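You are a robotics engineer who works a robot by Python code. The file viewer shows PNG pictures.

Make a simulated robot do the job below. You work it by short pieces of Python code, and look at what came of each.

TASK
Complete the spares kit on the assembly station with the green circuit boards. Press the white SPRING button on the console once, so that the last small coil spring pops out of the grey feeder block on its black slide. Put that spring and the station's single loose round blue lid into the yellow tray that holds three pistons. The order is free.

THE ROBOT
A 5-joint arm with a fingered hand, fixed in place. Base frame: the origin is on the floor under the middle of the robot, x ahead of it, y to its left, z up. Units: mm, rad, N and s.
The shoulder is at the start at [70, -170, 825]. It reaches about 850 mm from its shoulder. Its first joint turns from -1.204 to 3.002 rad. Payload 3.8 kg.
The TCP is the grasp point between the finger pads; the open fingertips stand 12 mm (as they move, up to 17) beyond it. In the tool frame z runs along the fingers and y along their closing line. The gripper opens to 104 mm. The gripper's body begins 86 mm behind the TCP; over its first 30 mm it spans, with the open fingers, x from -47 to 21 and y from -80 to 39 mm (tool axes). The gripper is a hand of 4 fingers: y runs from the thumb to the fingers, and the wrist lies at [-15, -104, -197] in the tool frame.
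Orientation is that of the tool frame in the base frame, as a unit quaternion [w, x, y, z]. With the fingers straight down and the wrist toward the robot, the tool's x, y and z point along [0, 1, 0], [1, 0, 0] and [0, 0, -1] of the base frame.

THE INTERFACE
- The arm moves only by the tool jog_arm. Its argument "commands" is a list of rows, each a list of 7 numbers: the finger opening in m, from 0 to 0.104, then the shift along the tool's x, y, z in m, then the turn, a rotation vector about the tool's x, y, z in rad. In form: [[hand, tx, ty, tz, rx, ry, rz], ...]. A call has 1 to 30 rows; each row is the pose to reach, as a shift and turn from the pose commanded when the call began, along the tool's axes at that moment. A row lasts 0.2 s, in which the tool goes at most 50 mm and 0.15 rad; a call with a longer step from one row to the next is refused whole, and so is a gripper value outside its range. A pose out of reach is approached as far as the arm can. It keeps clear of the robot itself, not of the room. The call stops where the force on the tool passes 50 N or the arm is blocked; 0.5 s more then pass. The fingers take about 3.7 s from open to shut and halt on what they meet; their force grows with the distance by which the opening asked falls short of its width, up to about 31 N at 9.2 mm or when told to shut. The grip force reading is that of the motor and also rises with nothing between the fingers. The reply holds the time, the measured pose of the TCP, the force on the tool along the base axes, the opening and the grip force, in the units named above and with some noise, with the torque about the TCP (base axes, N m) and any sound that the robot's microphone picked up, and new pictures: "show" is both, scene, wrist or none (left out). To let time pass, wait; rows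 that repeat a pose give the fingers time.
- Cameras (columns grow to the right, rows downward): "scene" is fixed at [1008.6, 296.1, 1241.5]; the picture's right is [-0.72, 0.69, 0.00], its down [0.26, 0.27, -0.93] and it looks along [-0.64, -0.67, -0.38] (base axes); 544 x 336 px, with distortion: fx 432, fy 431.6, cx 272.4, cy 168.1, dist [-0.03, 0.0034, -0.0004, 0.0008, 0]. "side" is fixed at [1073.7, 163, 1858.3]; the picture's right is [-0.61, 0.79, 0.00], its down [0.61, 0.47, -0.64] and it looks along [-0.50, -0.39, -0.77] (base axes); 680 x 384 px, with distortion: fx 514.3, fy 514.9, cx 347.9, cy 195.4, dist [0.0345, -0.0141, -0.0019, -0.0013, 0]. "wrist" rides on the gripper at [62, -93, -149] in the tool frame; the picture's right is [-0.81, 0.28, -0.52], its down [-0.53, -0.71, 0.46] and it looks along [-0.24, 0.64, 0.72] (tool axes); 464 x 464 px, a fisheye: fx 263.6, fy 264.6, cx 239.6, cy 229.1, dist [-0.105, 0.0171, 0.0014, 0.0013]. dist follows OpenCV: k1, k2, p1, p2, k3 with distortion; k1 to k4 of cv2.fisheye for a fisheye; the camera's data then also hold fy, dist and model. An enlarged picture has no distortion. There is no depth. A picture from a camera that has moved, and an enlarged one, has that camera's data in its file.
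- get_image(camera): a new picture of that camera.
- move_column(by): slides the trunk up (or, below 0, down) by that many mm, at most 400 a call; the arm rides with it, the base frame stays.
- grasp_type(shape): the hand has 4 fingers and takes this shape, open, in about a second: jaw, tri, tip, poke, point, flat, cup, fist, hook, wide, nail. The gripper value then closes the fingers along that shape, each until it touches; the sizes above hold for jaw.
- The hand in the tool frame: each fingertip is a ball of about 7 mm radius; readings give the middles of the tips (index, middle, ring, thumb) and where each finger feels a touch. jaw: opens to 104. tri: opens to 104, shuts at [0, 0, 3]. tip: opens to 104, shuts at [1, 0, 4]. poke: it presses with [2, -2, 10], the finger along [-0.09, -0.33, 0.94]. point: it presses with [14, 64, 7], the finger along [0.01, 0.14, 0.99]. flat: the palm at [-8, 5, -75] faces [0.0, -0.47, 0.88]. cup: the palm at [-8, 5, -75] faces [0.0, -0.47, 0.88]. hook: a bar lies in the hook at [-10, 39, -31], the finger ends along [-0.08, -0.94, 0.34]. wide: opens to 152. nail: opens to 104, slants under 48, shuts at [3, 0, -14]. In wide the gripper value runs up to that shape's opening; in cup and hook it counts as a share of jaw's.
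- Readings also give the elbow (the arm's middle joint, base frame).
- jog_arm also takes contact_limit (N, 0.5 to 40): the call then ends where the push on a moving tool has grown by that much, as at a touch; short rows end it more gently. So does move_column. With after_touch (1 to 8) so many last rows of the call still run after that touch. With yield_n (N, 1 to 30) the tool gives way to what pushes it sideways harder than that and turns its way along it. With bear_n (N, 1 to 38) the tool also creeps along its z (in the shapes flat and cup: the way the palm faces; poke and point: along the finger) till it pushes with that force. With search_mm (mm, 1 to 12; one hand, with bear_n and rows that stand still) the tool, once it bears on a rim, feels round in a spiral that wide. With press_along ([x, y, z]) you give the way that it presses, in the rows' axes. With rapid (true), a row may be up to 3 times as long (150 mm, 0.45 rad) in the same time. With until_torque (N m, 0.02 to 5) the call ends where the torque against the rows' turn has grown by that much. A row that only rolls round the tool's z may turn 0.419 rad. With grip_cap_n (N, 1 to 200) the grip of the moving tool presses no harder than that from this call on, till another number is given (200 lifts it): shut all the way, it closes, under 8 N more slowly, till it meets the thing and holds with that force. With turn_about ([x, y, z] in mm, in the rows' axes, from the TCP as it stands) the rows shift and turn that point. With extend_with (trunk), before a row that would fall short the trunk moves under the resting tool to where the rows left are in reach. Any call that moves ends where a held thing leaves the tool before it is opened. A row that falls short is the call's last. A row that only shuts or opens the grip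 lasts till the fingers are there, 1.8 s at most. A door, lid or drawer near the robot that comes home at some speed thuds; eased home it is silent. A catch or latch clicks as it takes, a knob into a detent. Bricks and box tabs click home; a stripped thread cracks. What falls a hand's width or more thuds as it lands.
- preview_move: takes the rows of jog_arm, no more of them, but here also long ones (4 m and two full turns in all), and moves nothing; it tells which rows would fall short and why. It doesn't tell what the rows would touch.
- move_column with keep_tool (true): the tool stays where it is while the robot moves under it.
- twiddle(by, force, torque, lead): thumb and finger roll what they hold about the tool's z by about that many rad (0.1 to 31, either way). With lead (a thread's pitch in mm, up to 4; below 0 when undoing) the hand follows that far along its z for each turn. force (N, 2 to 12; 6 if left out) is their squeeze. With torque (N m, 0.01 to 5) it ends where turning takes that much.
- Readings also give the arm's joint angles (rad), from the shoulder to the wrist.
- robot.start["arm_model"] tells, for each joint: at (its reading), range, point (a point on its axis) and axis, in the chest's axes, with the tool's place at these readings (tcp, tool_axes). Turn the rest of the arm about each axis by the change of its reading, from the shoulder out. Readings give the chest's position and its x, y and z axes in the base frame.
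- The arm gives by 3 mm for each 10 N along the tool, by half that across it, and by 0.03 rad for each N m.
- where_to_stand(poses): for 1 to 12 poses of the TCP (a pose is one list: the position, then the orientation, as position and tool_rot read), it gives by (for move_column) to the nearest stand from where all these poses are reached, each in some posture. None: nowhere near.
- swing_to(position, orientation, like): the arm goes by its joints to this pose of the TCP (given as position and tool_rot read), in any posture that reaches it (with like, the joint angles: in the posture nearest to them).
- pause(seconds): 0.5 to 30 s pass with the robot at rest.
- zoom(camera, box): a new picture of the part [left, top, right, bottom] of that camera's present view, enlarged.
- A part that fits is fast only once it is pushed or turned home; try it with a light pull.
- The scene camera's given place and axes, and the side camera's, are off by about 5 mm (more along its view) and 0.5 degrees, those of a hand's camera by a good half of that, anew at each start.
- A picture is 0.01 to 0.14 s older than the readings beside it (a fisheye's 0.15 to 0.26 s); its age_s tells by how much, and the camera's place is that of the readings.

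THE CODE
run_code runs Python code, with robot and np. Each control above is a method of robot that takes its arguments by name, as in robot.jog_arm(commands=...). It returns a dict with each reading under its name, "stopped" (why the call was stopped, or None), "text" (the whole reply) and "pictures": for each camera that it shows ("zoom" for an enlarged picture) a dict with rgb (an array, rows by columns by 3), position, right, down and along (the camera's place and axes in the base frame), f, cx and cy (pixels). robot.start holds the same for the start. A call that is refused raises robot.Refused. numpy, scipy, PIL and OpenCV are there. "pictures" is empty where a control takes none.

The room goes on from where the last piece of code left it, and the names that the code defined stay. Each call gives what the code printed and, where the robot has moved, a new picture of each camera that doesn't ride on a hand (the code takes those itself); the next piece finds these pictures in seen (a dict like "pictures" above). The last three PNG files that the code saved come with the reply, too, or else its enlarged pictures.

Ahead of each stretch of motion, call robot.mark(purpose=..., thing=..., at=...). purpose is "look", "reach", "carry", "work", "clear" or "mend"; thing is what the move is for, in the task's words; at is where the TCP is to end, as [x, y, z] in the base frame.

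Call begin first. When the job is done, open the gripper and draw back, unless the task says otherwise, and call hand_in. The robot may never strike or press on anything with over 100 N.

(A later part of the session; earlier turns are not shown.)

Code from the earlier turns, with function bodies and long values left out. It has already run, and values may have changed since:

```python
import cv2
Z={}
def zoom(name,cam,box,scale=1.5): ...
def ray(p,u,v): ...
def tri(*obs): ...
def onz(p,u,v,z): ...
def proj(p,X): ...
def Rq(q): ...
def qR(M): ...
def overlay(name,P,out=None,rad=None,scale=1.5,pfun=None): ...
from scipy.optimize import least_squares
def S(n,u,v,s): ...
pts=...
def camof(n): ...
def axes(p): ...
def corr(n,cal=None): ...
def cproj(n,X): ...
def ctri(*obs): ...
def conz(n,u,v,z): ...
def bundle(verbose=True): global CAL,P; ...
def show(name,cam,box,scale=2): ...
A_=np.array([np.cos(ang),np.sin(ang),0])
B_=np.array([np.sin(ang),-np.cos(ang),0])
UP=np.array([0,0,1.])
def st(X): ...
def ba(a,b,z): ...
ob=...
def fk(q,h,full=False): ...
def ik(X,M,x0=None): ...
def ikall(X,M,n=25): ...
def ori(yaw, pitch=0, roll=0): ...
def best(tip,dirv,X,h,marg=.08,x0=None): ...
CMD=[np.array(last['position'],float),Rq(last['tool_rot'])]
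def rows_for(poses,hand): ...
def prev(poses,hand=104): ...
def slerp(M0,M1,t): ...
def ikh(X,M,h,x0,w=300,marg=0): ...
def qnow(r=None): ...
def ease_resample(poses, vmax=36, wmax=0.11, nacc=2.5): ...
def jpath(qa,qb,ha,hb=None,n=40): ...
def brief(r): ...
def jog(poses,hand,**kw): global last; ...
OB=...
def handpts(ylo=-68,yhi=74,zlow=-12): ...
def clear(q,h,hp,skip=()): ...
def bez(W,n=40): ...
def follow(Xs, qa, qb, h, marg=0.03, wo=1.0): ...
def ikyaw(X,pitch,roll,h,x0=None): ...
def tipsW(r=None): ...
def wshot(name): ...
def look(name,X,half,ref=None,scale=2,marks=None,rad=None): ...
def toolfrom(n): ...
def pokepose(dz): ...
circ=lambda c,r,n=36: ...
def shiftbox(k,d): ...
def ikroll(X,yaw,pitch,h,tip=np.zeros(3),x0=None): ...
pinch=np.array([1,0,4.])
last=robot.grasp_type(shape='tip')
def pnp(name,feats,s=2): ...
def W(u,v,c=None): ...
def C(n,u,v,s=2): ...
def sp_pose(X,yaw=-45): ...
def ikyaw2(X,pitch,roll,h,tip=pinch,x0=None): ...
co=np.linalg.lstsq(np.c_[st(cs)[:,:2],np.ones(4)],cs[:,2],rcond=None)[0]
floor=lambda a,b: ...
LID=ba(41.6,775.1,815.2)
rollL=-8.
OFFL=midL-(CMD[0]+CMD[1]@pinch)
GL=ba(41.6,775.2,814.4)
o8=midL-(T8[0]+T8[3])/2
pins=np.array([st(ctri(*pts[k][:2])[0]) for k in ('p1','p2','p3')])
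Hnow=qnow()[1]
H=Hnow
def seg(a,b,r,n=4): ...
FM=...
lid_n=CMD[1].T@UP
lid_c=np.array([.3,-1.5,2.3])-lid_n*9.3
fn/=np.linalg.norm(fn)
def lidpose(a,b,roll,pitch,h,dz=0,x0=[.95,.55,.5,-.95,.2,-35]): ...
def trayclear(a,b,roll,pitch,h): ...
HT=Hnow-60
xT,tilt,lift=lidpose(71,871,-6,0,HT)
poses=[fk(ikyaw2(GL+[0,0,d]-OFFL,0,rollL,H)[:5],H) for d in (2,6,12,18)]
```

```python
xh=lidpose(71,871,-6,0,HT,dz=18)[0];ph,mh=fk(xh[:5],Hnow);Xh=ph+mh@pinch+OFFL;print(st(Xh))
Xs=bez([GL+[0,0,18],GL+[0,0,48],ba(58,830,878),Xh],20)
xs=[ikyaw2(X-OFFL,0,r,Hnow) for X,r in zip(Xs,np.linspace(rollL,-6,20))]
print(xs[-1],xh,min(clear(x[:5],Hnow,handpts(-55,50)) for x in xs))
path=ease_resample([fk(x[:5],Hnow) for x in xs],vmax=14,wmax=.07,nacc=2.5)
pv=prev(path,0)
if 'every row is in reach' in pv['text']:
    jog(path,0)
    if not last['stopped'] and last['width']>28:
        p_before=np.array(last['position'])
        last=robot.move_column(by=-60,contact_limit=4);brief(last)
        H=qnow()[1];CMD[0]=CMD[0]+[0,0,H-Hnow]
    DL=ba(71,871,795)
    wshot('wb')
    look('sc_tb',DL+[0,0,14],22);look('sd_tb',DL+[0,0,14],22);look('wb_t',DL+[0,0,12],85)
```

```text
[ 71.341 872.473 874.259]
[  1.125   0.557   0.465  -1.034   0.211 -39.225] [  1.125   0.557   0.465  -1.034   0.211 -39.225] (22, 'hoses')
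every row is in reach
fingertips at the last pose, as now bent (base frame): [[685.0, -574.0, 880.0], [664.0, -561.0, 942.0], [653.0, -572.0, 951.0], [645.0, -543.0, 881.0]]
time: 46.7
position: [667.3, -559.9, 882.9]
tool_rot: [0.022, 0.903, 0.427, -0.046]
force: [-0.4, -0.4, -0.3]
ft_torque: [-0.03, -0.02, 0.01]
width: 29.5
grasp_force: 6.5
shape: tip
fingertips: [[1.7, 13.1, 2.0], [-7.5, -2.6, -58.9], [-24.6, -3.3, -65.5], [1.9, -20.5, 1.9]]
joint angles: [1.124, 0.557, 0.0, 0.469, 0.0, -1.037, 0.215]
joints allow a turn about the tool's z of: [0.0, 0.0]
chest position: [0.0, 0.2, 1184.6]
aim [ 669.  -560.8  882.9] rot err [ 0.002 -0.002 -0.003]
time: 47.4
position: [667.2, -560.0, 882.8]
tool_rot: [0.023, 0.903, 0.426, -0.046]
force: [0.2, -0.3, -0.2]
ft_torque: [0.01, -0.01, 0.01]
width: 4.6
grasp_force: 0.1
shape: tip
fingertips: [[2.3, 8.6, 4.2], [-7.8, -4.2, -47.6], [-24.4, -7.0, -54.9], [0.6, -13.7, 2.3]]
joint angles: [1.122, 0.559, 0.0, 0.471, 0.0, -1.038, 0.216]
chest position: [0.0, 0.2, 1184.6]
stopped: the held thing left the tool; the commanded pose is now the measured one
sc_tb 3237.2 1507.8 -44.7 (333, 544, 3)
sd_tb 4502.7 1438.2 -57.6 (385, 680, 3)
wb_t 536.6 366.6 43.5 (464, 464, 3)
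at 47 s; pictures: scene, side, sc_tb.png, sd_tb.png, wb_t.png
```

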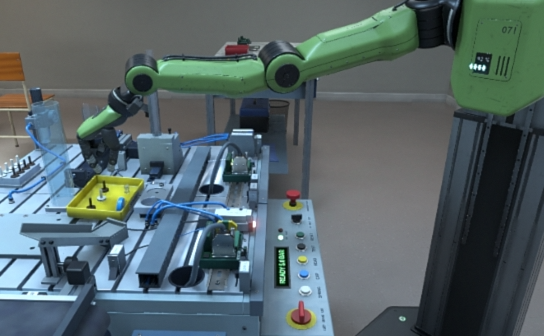

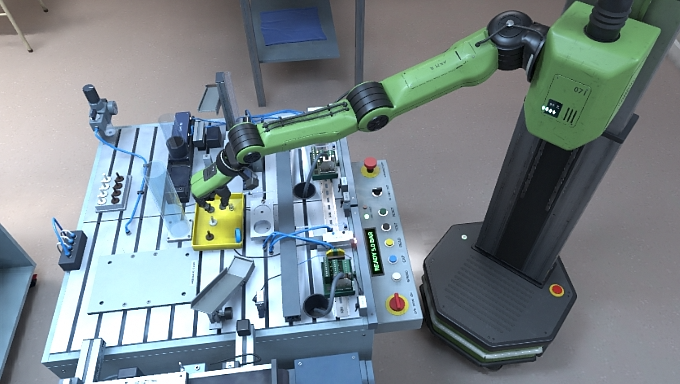

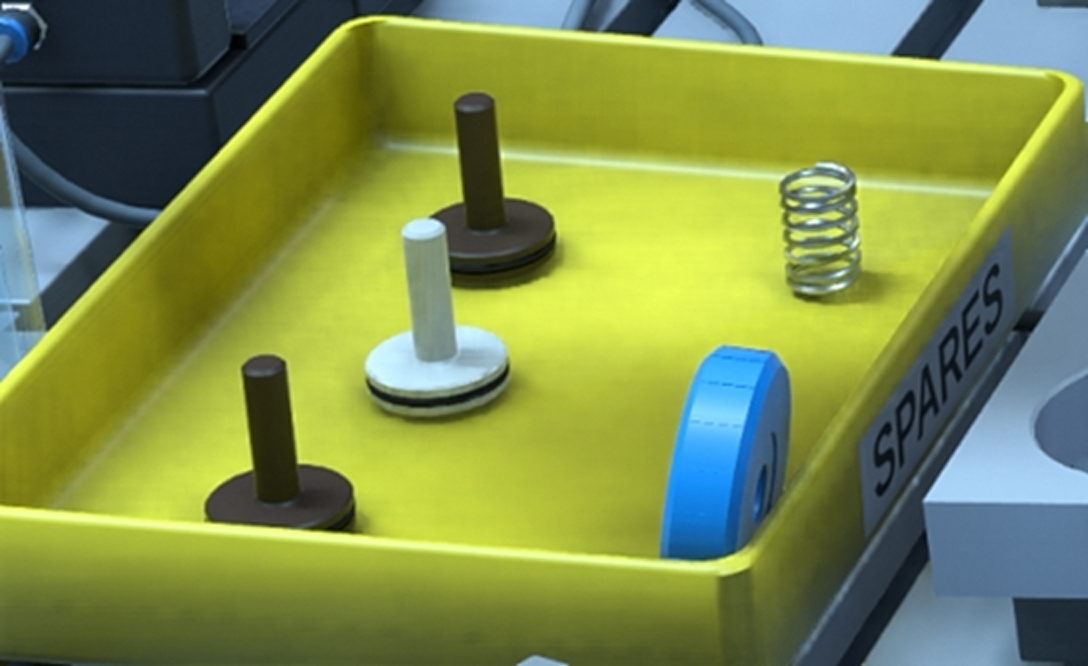

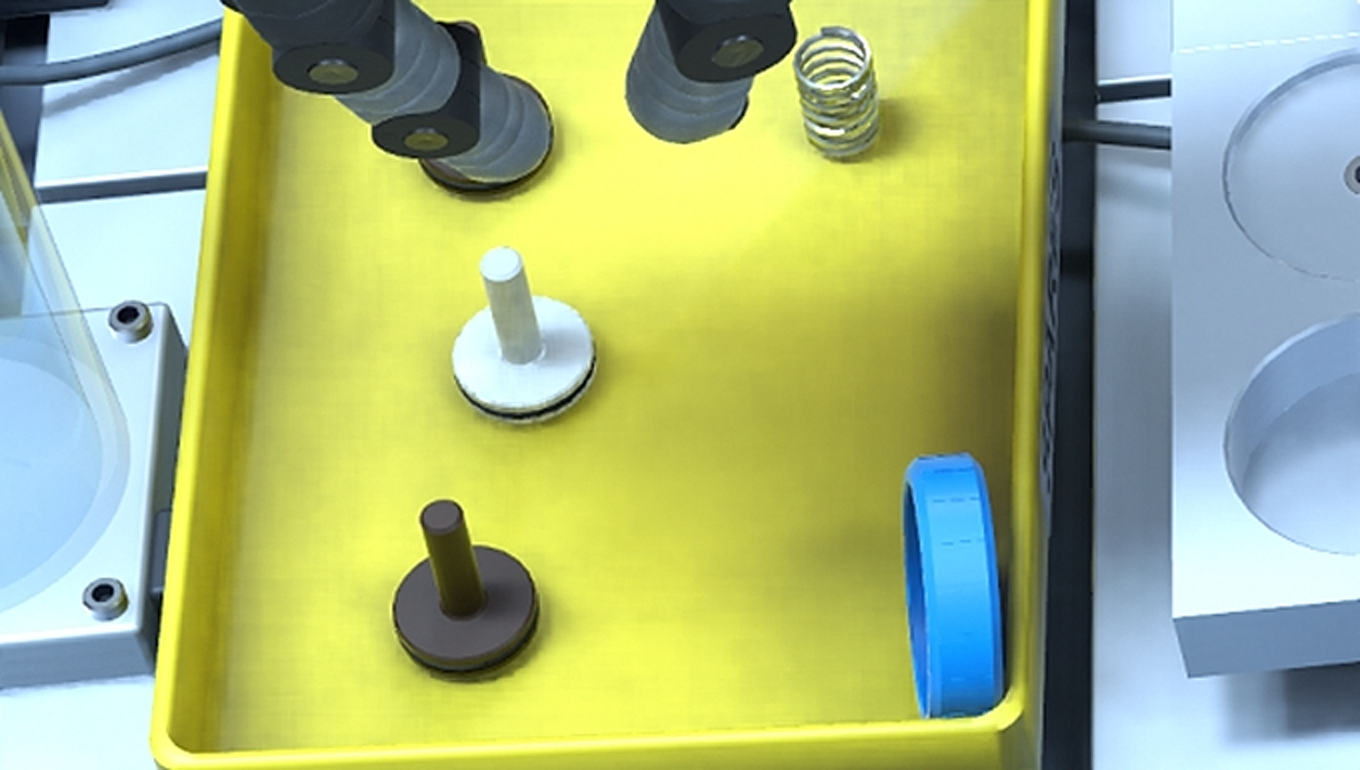

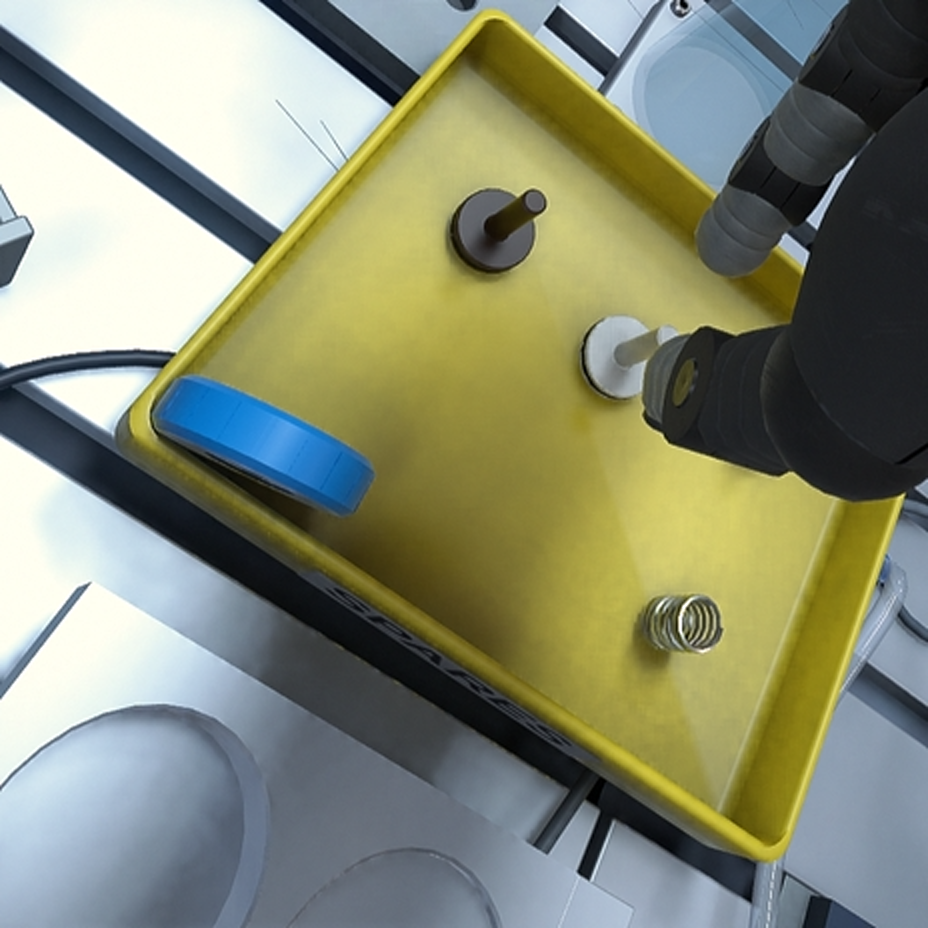

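```python
wshot('wc');LC=ba(108,835,804)
look('sc_tc',LC,16);look('sd_tc',LC,18);look('wc_t',LC,50)
print(toolfrom('wc')[0],last['position'])
```

```text
sc_tc 4454.3 1857.2 -227.4 (333, 544, 3)
sd_tc 5499.3 1522.1 -240.9 (385, 680, 3)
wc_t 828.2 612.6 -60.6 (464, 464, 3)
[ 665.446 -560.41   882.056] [667.2, -560.0, 882.8]
at 47 s; pictures: sc_tc.png, sd_tc.png, wc_t.png
```

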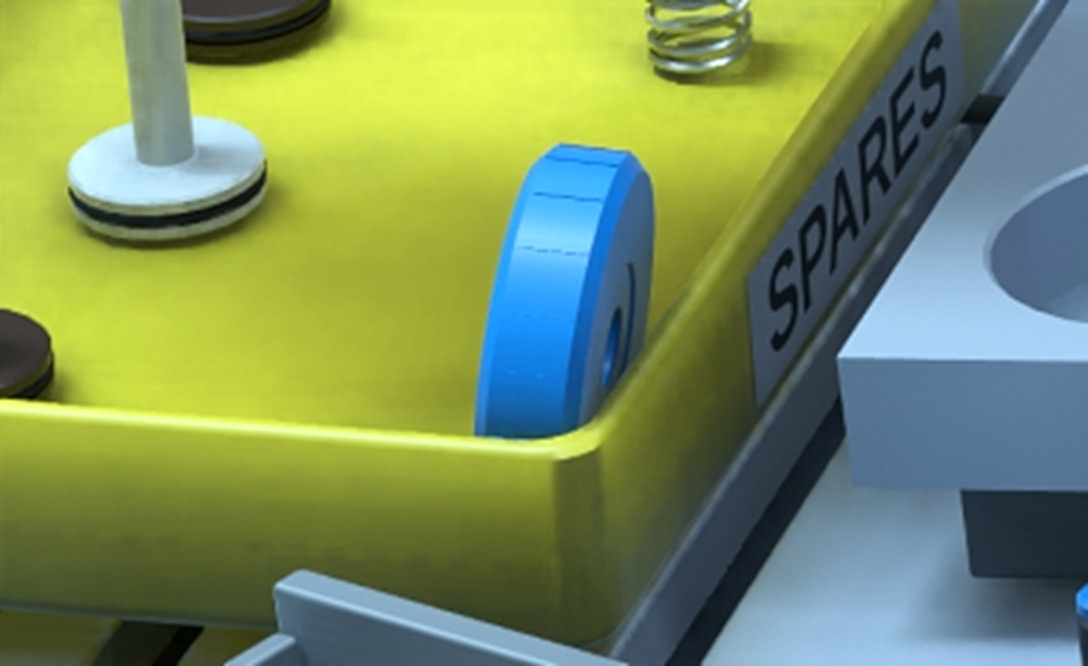

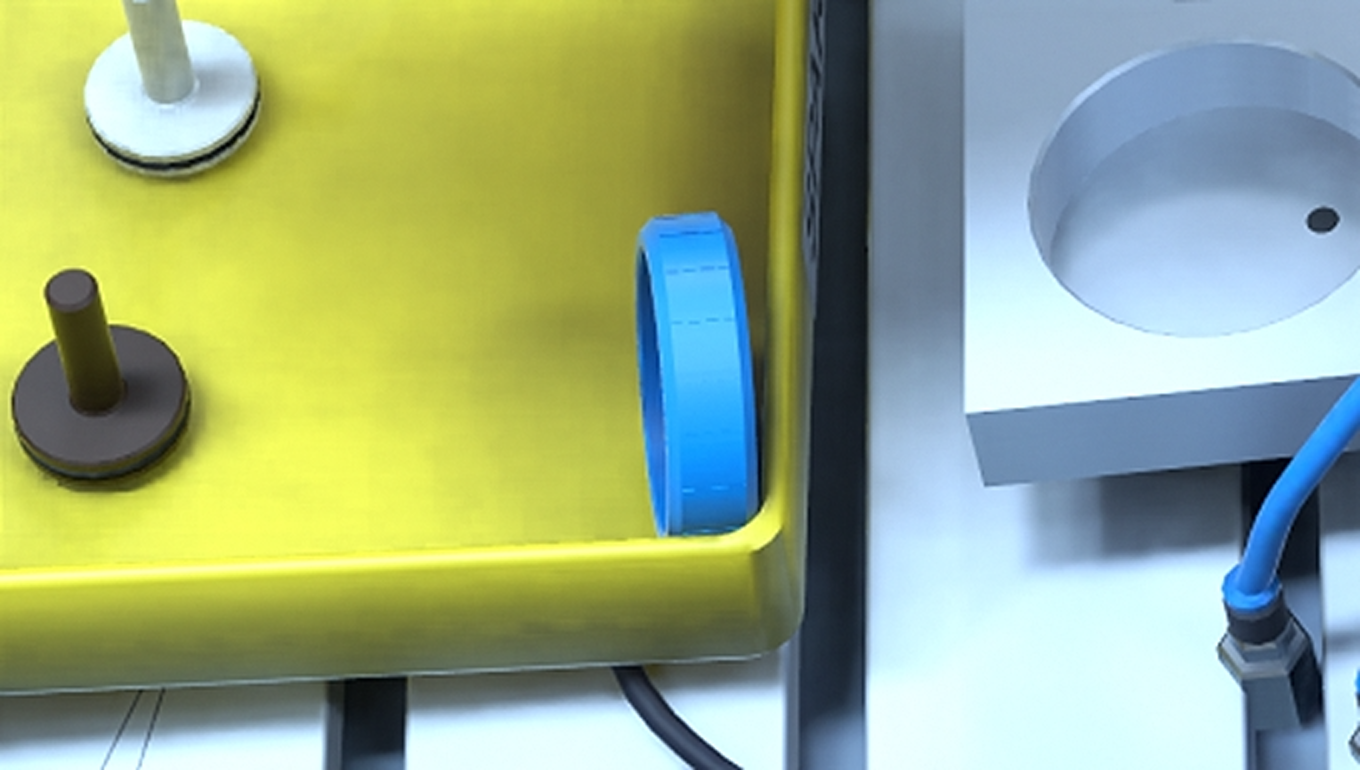

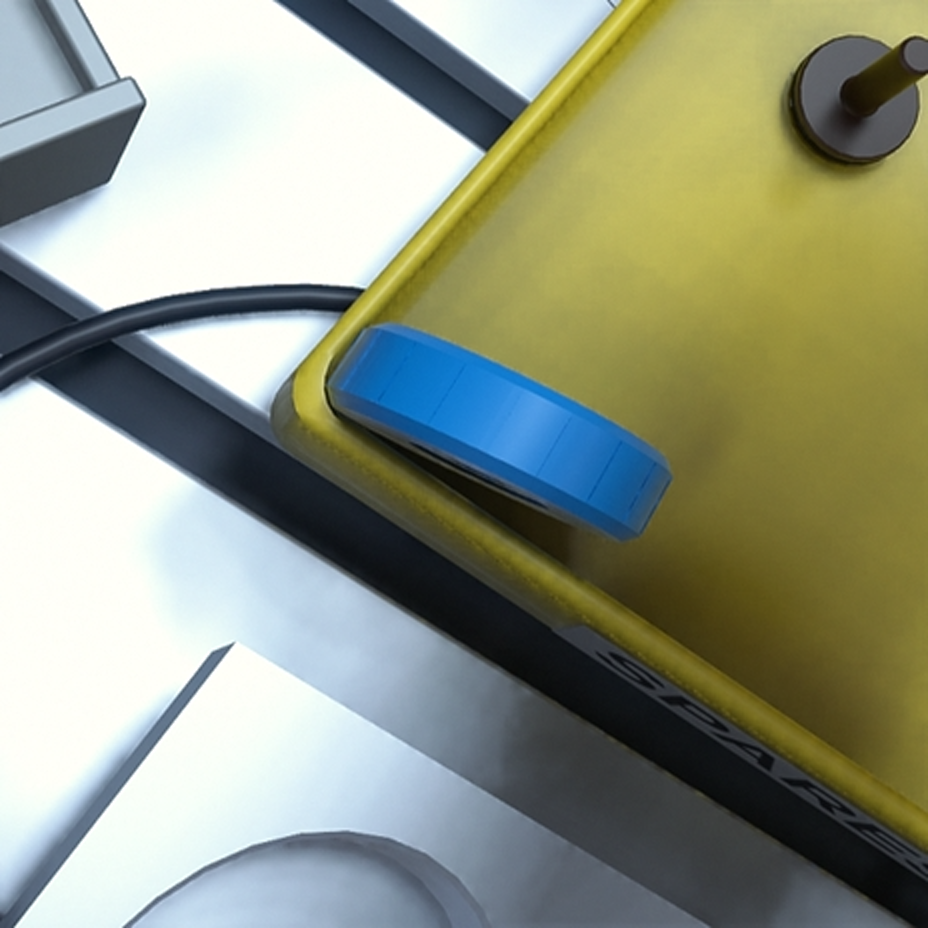

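```python
tw={k:ctri(*pts[k][:2])[0] for k in ('p3','tFR','tNR','tNL')};tw['blkNL']=ctri(*ob['blkNL'])[0]
wcb=pnp('wb_t',[(tw['p3'],535,202),(tw['tFR'],772,851),(tw['tNR'],140,421),(tw['tNL'],489,15),(tw['blkNL'],90,583)])
wcc=dict(wcb);wcc.update({k:Z['wc_t'][k] for k in ('f','cx','cy','rgb')})
sil={'sc':(corr('sc_tc'),[(560,144),(628,151),(652,195),(654,260),(530,170),(498,260),(478,380),(475,430)]),
'sd':(corr('sd_tc'),[(655,216),(717,212),(738,245),(754,380),(759,470),(638,255),(637,350),(648,480)]),
'w':(wcc,[(385,324),(330,385),(345,414),(450,345),(560,392),(672,468),(640,535),(600,535),(500,492),(365,335)])}
def lidmodel(x,T=10):
    c=ba(*x[:3]);n=np.cos(x[4])*(np.cos(x[3])*B_+np.sin(x[3])*A_)+np.sin(x[4])*UP;u=np.cross(n,UP);u/=np.linalg.norm(u);v=np.cross(u,n)
    t=np.linspace(0,2*np.pi,90,endpoint=False)[:,None];T=x[5]
    return np.concatenate([c+n*h+r*(np.cos(t)*u+np.sin(t)*v) for h,r in ((-T/2,18.4),(-T/2+1.6,20),(T/2-1,20),(T/2,19))]),c,n
def f(x):
    Pm=lidmodel(x)[0];r=[]
    for cam,uv in sil.values():
        hull=cv2.convexHull((proj(cam,Pm)*2+.5).astype(np.float32));k=((Pm[0]-cam['position'])@cam['along'])/cam['f']/2
        r+=[k*cv2.pointPolygonTest(hull,(float(u),float(v)),True) for u,v in uv]
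    return np.array(r)
sol=least_squares(f,[110,835,804,.17,.05,10],diff_step=None,jac=lambda x:np.array([(f(x+d)-f(x-d))/(2*d.sum()) for d in np.diag([.05,.05,.05,.002,.002,.05])]).T)
print(sol.x,np.degrees(sol.x[3:5]),sol.fun.round(1),floor(*sol.x[:2]))
_,Lc,Ln=lidmodel(sol.x)
ti,e1=tri(C('sd_tb',503,135),W(733,238,wcb));tt,e2=tri(C('sd_tb',682,87),W(690,378,wcb));Tb=tipsW();print(st(ti),e1,st(tt),e2,st(Tb[[0,3]]+o8))
q,H=qnow()
for b in (848,868):
  for roll,pitch in ((-8,0),(-8,5),(-8,10),(-4,10),(-4,14),(-14,5)):
    try:
        x=ikyaw2(ba(112,b,822)-OFFL,pitch,roll,H,x0=[1,.5,.4,-.9,.2,-35]);print(b,roll,pitch,x.round(2),clear(x[:5],H,handpts(-55,50)))
    except AssertionError: print(b,roll,pitch,'no')
show('sd_hose','side',[225,215,330,290]);show('sc_hose','scene',[85,180,215,260])
```

```text
pnp [ 3.418 -3.634 -1.493 -0.    -0.004 -0.002] [-0.4  0.1 -0.1  0.1 -3.  -0.1  1.1  0.2  2.4 -0.2  0.7 -0.7 -0.3 -0.  -0.4 -0.2]
[110.067 832.006 804.432   0.12    0.187  10.12 ] [ 6.865 10.724] [ 0.1 -0.1  0.2 -0.1  0.2 -0.2 -0.1  0.1 -0.  -0.1 -0.   0.  -0.1  0.2 -0.1 -0.1  0.1 -0.2  0.1  0.2 -0.2 -0.1 -0.2  0.  -0.  -0. ] 783.9754706591076
[ 74.78  883.391 876.21 ] [1.348 1.348] [ 68.127 858.91  872.641] [0.22 0.22] [[ 73.877 881.148 873.326]
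 [ 70.282 859.084 875.338]]
848 -8 0 [  1.01   0.48   0.53  -0.98   0.18 -32.6 ] (0, 'hoses')
848 -8 5 [  0.88   0.49   0.73  -0.99   0.25 -32.81] (0, 'hoses')
848 -8 10 [  0.78   0.5    0.87  -0.95   0.29 -31.7 ] (0, 'hoses')
848 -4 10 [  0.78   0.5    0.87  -0.96   0.39 -36.68] (0, 'hoses')
848 -4 14 [  0.72   0.51   0.95  -0.91   0.41 -34.99] (0, 'hoses')
848 -14 5 [  0.87   0.48   0.76  -0.97   0.09 -24.78] (0, 'hoses')
868 -8 0 no
868 -8 5 [  1.04   0.49   0.44  -0.82   0.16 -30.71] (14, 'chute')
868 -8 10 [  0.89   0.5    0.67  -0.84   0.23 -30.89] (10, 'hoses')
868 -4 10 [  0.89   0.5    0.66  -0.85   0.33 -35.8 ] (13, 'hoses')
868 -4 14 [  0.81   0.51   0.77  -0.81   0.36 -34.64] (8, 'hoses')
868 -14 5 [  1.01   0.48   0.49  -0.82   0.01 -23.16] (5, 'chute')
sd_hose 2641.2 700.4 -100.5 (385, 680, 3)
sc_hose 1777.2 778.8 -49.0 (333, 544, 3)
at 47 s; pictures: sd_hose.png, sc_hose.png
```

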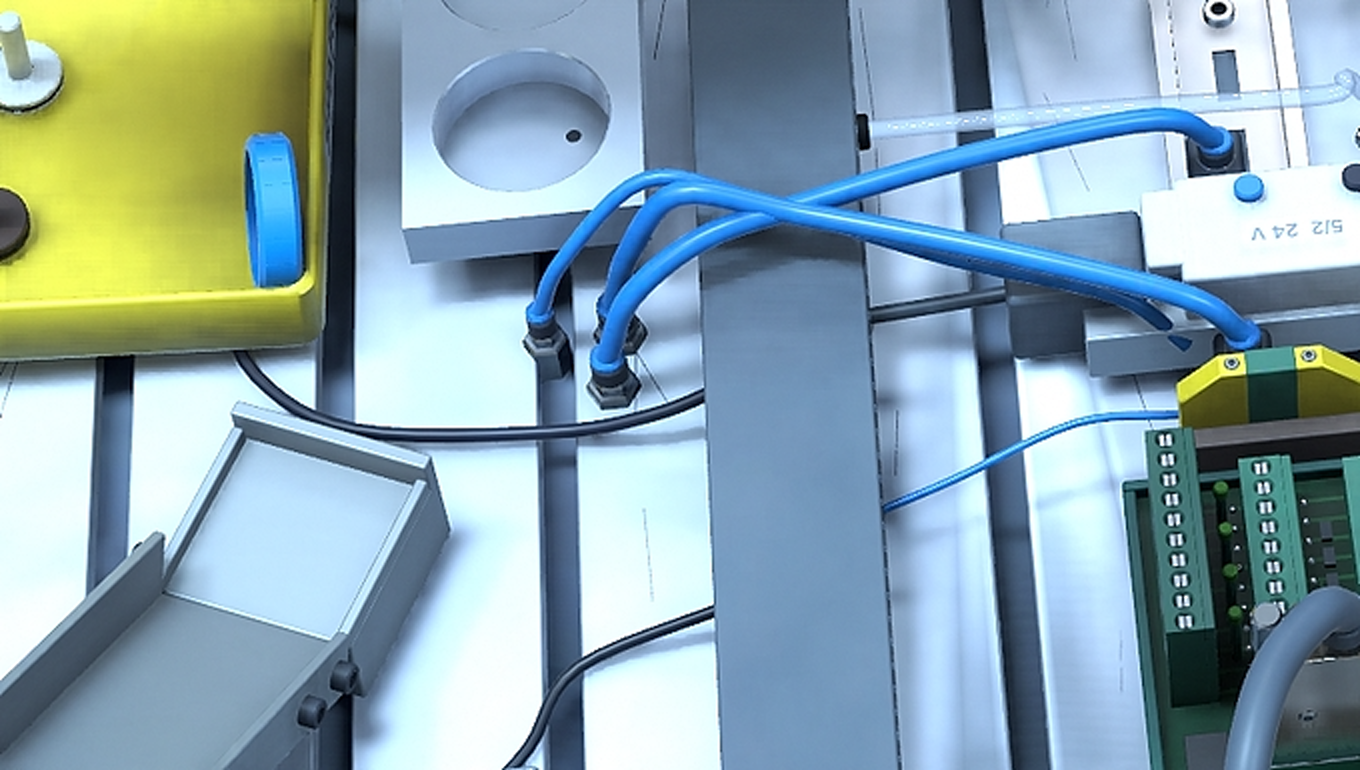

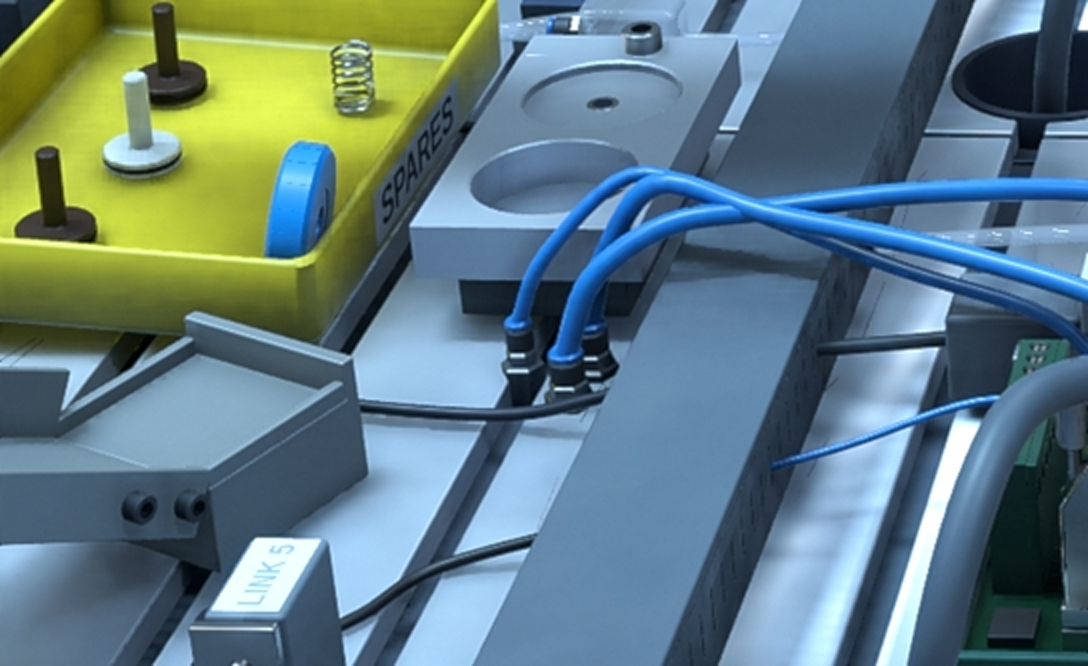

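```python
for o in ([C('sd_hose',541,316),C('sc_hose',517,324)],[C('sd_hose',668,178),C('sc_hose',648,174)],[C('sd_hose',238,403),C('sc_hose',195,313)],[C('sd_hose',342,678),C('sc_hose',187,507)]): 
    X,e=tri(*o);print(st(X).round(0),e.round(1))
OB['hoses']=([110,580,770],[165,768,850]);OB['chute']=([172,780,770],[330,930,850])
CMD[:]=[np.array(last['position'],float),Rq(last['tool_rot'])]
OFFR=o8.copy();print(st(OFFR))   # seen minus read
th=np.array([.5,-25.5,3.])
nh=np.cos(.1)*B_+np.sin(.1)*A_
TS=ba(107.5,811,818.5)
def thpose(X,pitch=6,roll=-6): 
    x=ikyaw2(X-OFFL,pitch,roll,H,tip=th,x0=[1,.5,.5,-.9,.2,-35]);return x[:5]
Xnow=CMD[0]+CMD[1]@th+OFFL
Xs=bez([Xnow,TS+[0,0,52],TS+[0,0,17]],16)
qs=[thpose(X,p) for X,p in zip(Xs,np.linspace(0,6,16))]
print(min(clear(qq,H,handpts(-55,50)) for qq in qs+[thpose(TS),thpose(TS+29*nh)]),thpose(TS+29*nh))
path=ease_resample([fk(qq,H) for qq in qs],vmax=14,wmax=.06,nacc=2)
pv=prev(path,34)
if 'every row is in reach' in pv['text']:
    robot.mark(purpose='mend',thing='round blue lid',at=[float(v) for v in fk(thpose(TS),H)[0].round()])
    jog(path,34)
    wshot('wd');Td=tipsW();mk=[Td[0]+o8,Td[3]+o8];print(st(np.array(mk)))
    look('sc_td',TS+[0,0,5]+20*B_,22,marks=mk,rad=7);look('sd_td',TS+[0,0,5]+20*B_,20,marks=mk,rad=7);look('wd_t',TS+20*B_,70)
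```

```text
[138. 770. 790.] [0.1 0.1]
[128. 735. 829.] [0.5 0.5]
[166. 839. 808.] [0.1 0.1]
[238. 815. 800.] [0.2 0.2]
[-3.071  4.859 -5.081]
(6, 'hoses') [ 0.984  0.487  0.529 -0.851  0.235]
every row is in reach
fingertips at the last pose, as now bent (base frame): [[679.0, -511.0, 842.0], [663.0, -504.0, 893.0], [650.0, -515.0, 903.0], [660.0, -499.0, 842.0]]
time: 49.2
position: [670.9, -507.3, 846.4]
tool_rot: [0.068, 0.892, 0.447, -0.023]
force: [0.3, -0.2, -0.2]
ft_torque: [0.02, 0.02, 0.01]
width: 31.1
grasp_force: 0.0
shape: tip
fingertips: [[-0.2, 23.8, 4.5], [-7.8, -4.2, -47.6], [-24.4, -7.0, -54.9], [0.1, -24.7, 3.1]]
joint angles: [0.826, 0.501, 0.0, 0.89, 0.0, -1.093, 0.346]
joints allow a turn about the tool's z of: [0.0, 0.0]
chest position: [0.0, 0.2, 1184.6]
aim [ 671.3 -506.4  845.7] rot err [0.004 0.002 0.   ]
[[114.042 862.137 839.282]
 [107.385 814.204 835.754]]
sc_td 3237.2 1416.6 -59.5 (333, 544, 3)
sd_td 4960.2 1406.2 -150.3 (385, 680, 3)
wd_t 726.7 290.6 8.7 (464, 464, 3)
at 49 s; pictures: scene, side, sc_td.png, sd_td.png, wd_t.png
```

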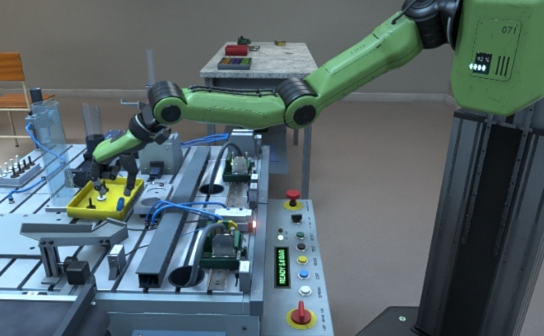

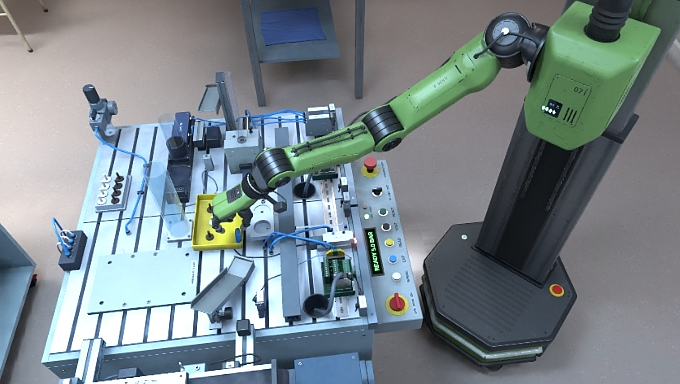

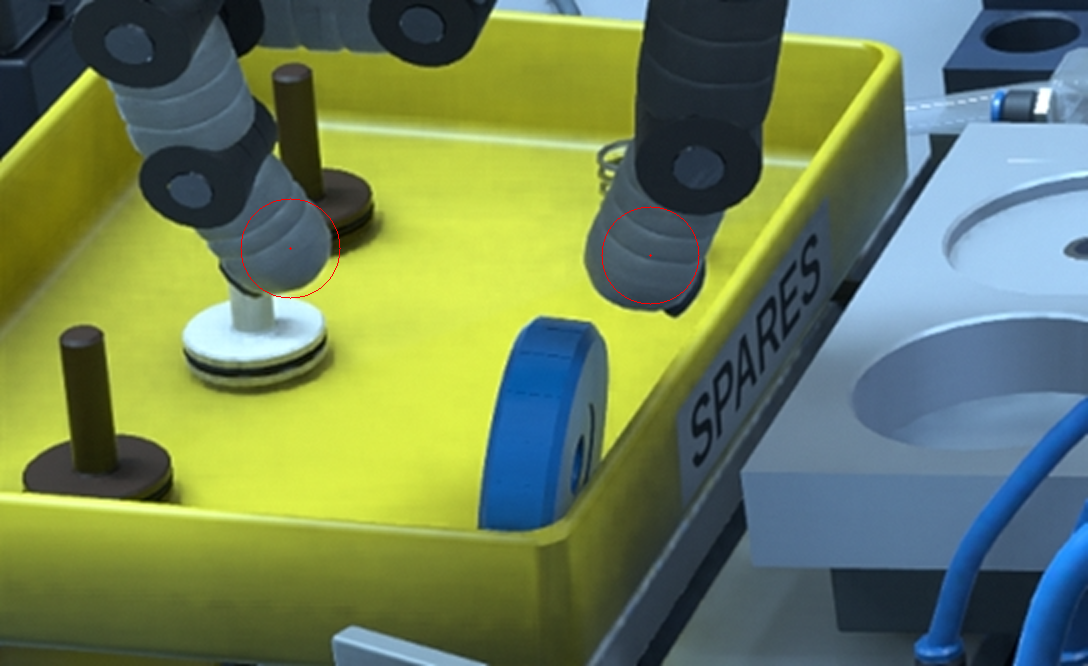

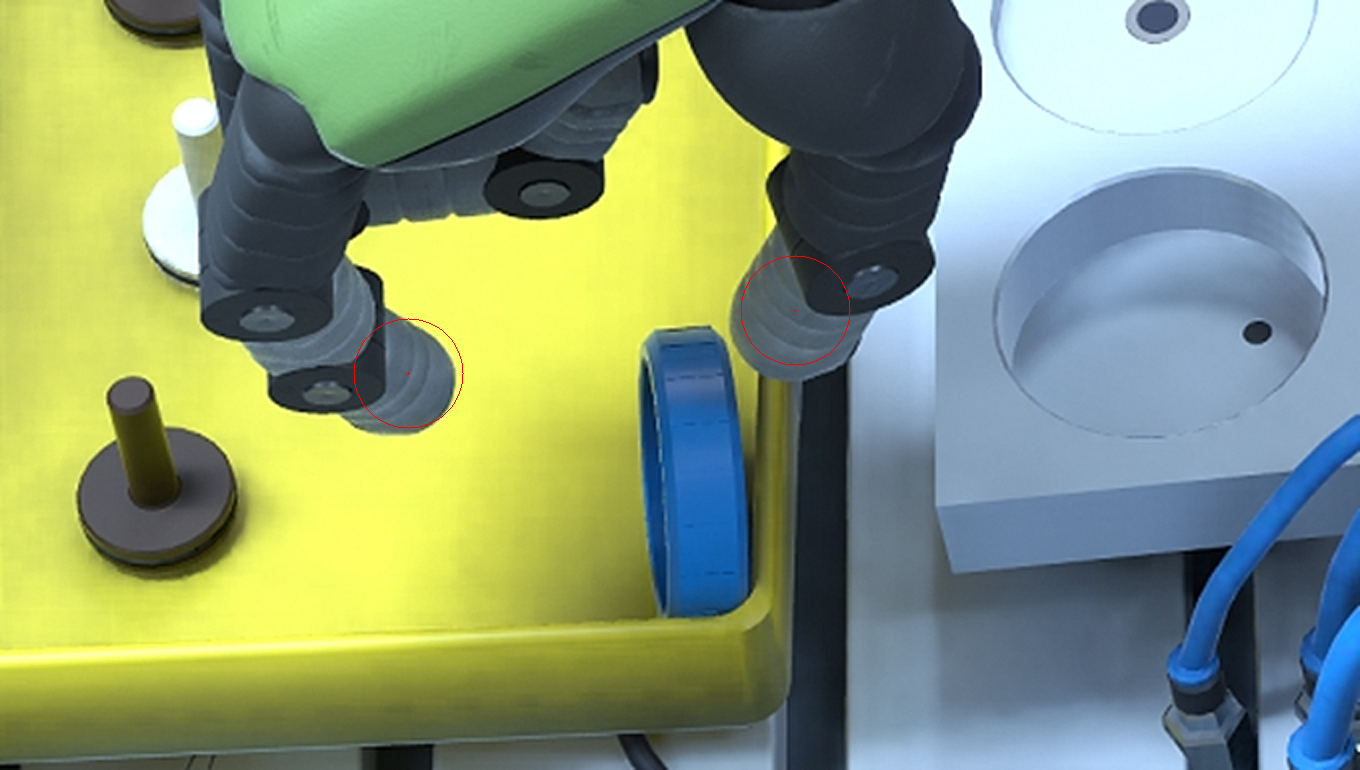

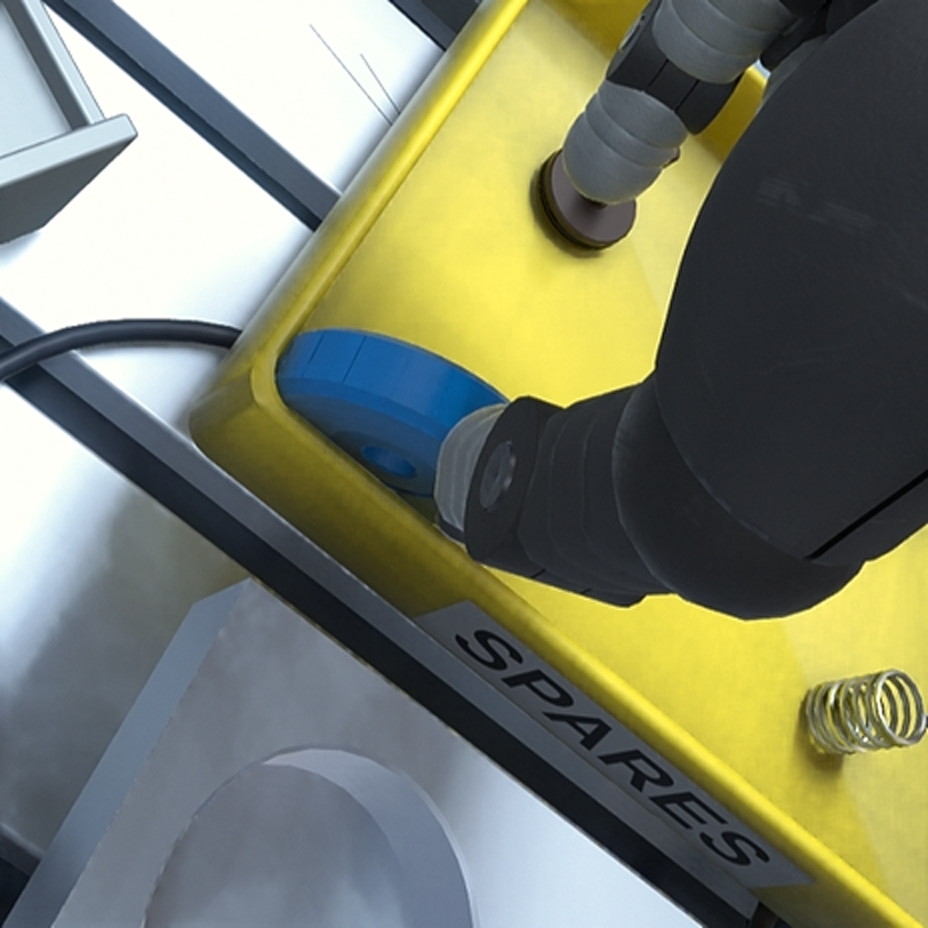

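```python
tt,e=tri(C('sc_td',642,255),C('sd_td',794,316));print(st(tt),e)
OFFL=tt-(CMD[0]+CMD[1]@th);print(st(OFFL))
TS=ba(108.5,812.5,819)
way=[TS+[0,0,14]+1*B_,TS+[0,0,9.5],TS+[0,0,5],TS+[0,0,1.5]+1*nh]+[TS+d*nh for d in (4,7,10,13,16,18.5,21,23,25,27)]
poses=[fk(thpose(X),H) for X in way]
pv=prev(poses,34)
if 'every row is in reach' in pv['text']:
    robot.mark(purpose='mend',thing='round blue lid',at=[float(v) for v in poses[-1][0].round()])
    jog(poses,34,contact_limit=3)
```

```text
[109.141 814.392 836.724] [0.196 0.196]
[-2.531  6.193 -3.334]
every row is in reach
fingertips at the last pose, as now bent (base frame): [[711.0, -536.0, 827.0], [682.0, -520.0, 876.0], [670.0, -531.0, 885.0], [671.0, -509.0, 823.0]]
time: 52.4
position: [690.7, -522.1, 828.0]
tool_rot: [0.069, 0.881, 0.467, -0.021]
force: [1.1, -0.3, 0.5]
ft_torque: [0.04, -0.02, 0.01]
width: 31.1
grasp_force: 0.0
shape: tip
fingertips: [[-0.2, 23.8, 4.5], [-7.8, -4.2, -47.6], [-24.4, -7.0, -54.9], [0.1, -24.7, 3.1]]
joint angles: [0.965, 0.489, 0.0, 0.565, 0.0, -0.874, 0.251]
joints allow a turn about the tool's z of: [0.0, 0.0]
chest position: [0.0, 0.2, 1184.6]
aim [ 691.1 -521.7  828. ] rot err [0.003 0.001 0.   ]
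at 52 s; pictures: scene, side
```

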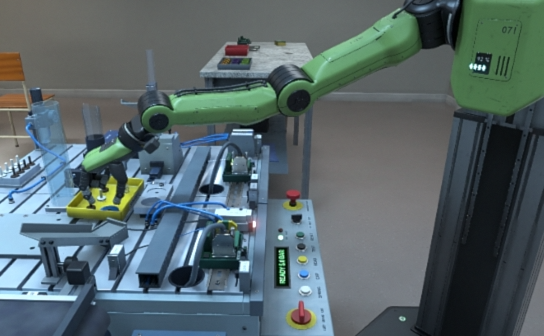

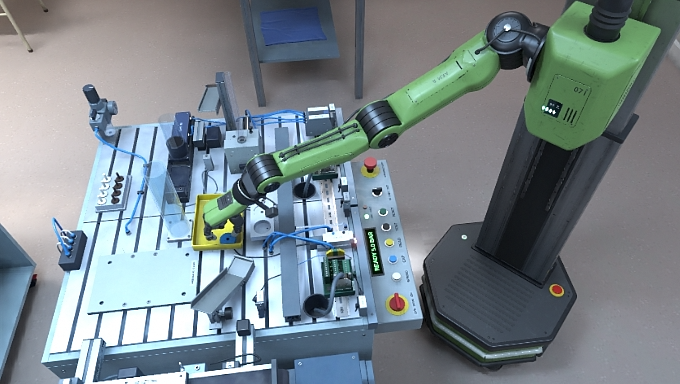

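```python
wshot('we');X=ba(85,865,800)
look('sc_te',X,24);look('sd_te',X,24);look('we_t',X,85)
```

```text
sc_te 2965.5 1393.9 -68.6 (333, 544, 3)
sd_te 4136.3 1320.8 -85.6 (385, 680, 3)
we_t 553.7 202.7 15.5 (464, 464, 3)
at 52 s; pictures: sc_te.png, sd_te.png, we_t.png
```

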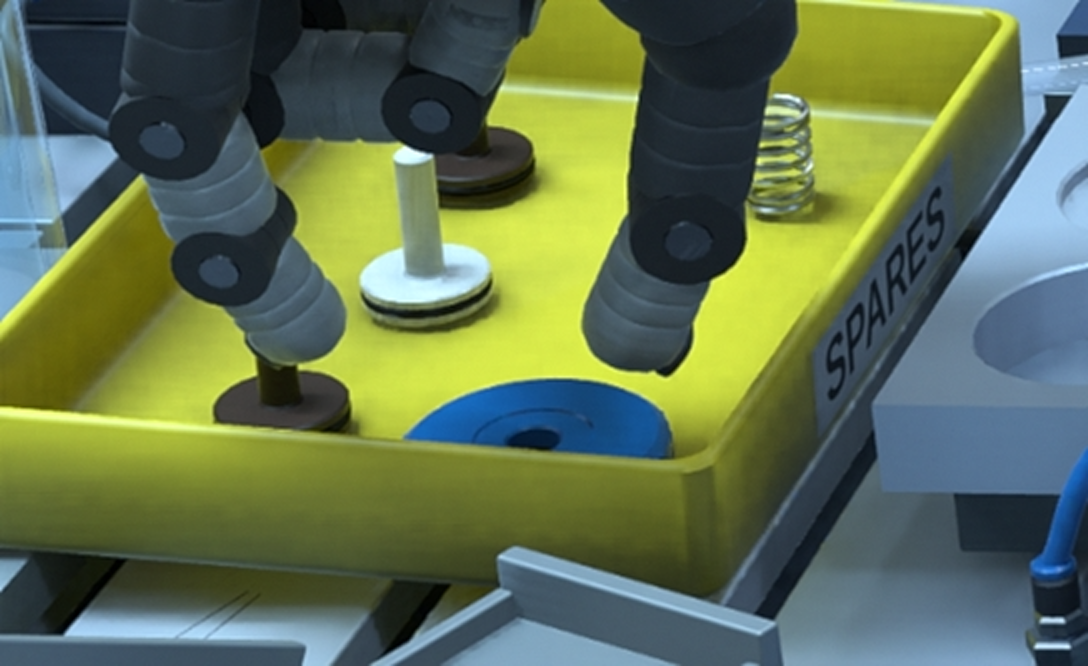

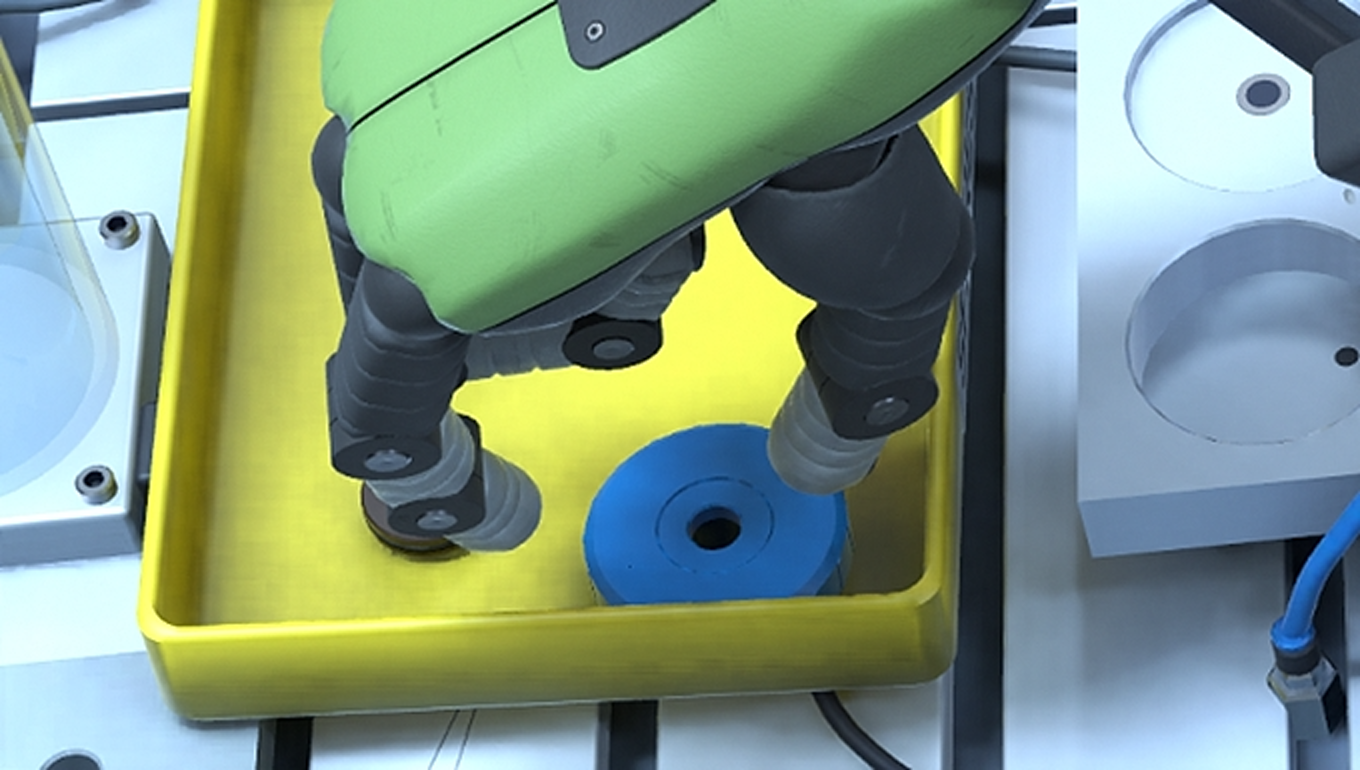

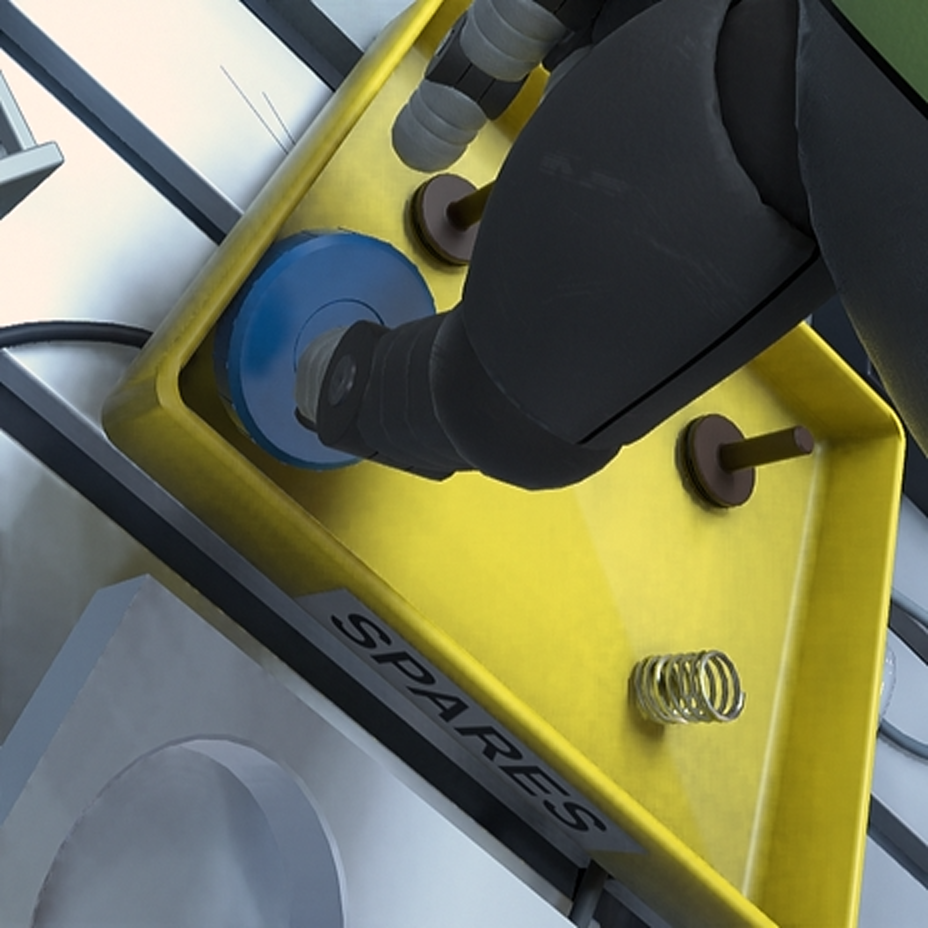

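```python
lc,e=tri(C('sc_te',534,438),C('sd_te',714,527));print('lid top',st(lc),e,'floor',floor(*st(lc)[:2]))
q,H=qnow()
qe=ikyaw2(ba(110,770,990),4,-6,H,x0=[.9,.5,1.3,-1.7,.3,-40])[:5];print(qe)
Xs=bez([CMD[0],CMD[0]+[0,0,90],fk(qe,H)[0]],20)
qs=follow(Xs,thpose(way[-1]),qe,H)
print([clear(qq,H,handpts(-68,65)) for qq in qs[::3]])
path=ease_resample([fk(qq,H) for qq in qs],vmax=18,nacc=3);print(len(path))
pv=prev(path,104)
if 'every row is in reach' in pv['text']:
    robot.mark(purpose='clear',thing='yellow tray',at=[float(v) for v in path[-1][0].round()])
    jog(path,np.clip(34+9*(np.arange(len(path))-1),34,104))
```

```text
lid top [109.088 858.469 795.135] [0.18 0.18] floor 785.4277634207859
[ 0.856  0.544  1.416 -1.701  0.38 ]
[(17, 'chute'), (18, 'hoses'), (31, 'bigtube'), (42, 'bigtube'), (58, 'bigtube'), (79, 'bigtube'), (102, 'cable1')]
14
every row is in reach
fingertips at the last pose, as now bent (base frame): [[641.0, -483.0, 993.0], [616.0, -464.0, 1042.0], [602.0, -474.0, 1052.0], [604.0, -450.0, 990.0]]
time: 55.4
position: [622.5, -466.7, 994.2]
tool_rot: [0.051, 0.91, 0.409, -0.035]
force: [-0.5, 0.8, 0.2]
ft_torque: [-0.01, 0.02, -0.01]
width: 97.6
grasp_force: 0.1
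shape: tip
fingertips: [[1.2, 58.3, 1.3], [-7.8, -4.2, -47.6], [-24.4, -7.0, -54.9], [0.4, -58.7, 0.2]]
joint angles: [0.864, 0.543, 0.0, 1.405, 0.0, -1.698, 0.375]
joints allow a turn about the tool's z of: [0.0, 0.0]
chest position: [-0.1, 0.3, 1184.6]
aim [ 622.5 -465.8  994.1] rot err [0.003 0.005 0.   ]
at 56 s; pictures: scene, side
```

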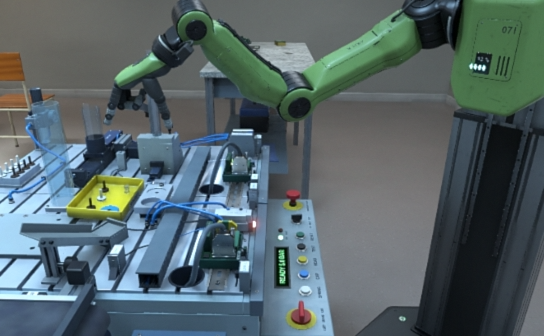

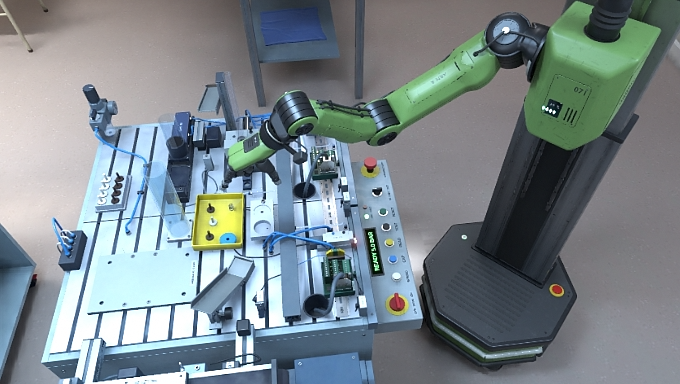

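```python
show('sd_fin','side',[185,188,260,256],1.5);show('sc_fin','scene',[55,130,200,235],2);show('sc_fincon','scene',[255,180,345,335],2)
```

```text
sd_fin 2915.7 1048.3 41.8 (385, 680, 3)
sc_fin 1356.4 730.3 120.5 (333, 544, 3)
sc_fincon 921.0 212.9 -25.5 (333, 544, 3)
at 59 s; pictures: sd_fin.png, sc_fin.png, sc_fincon.png
```

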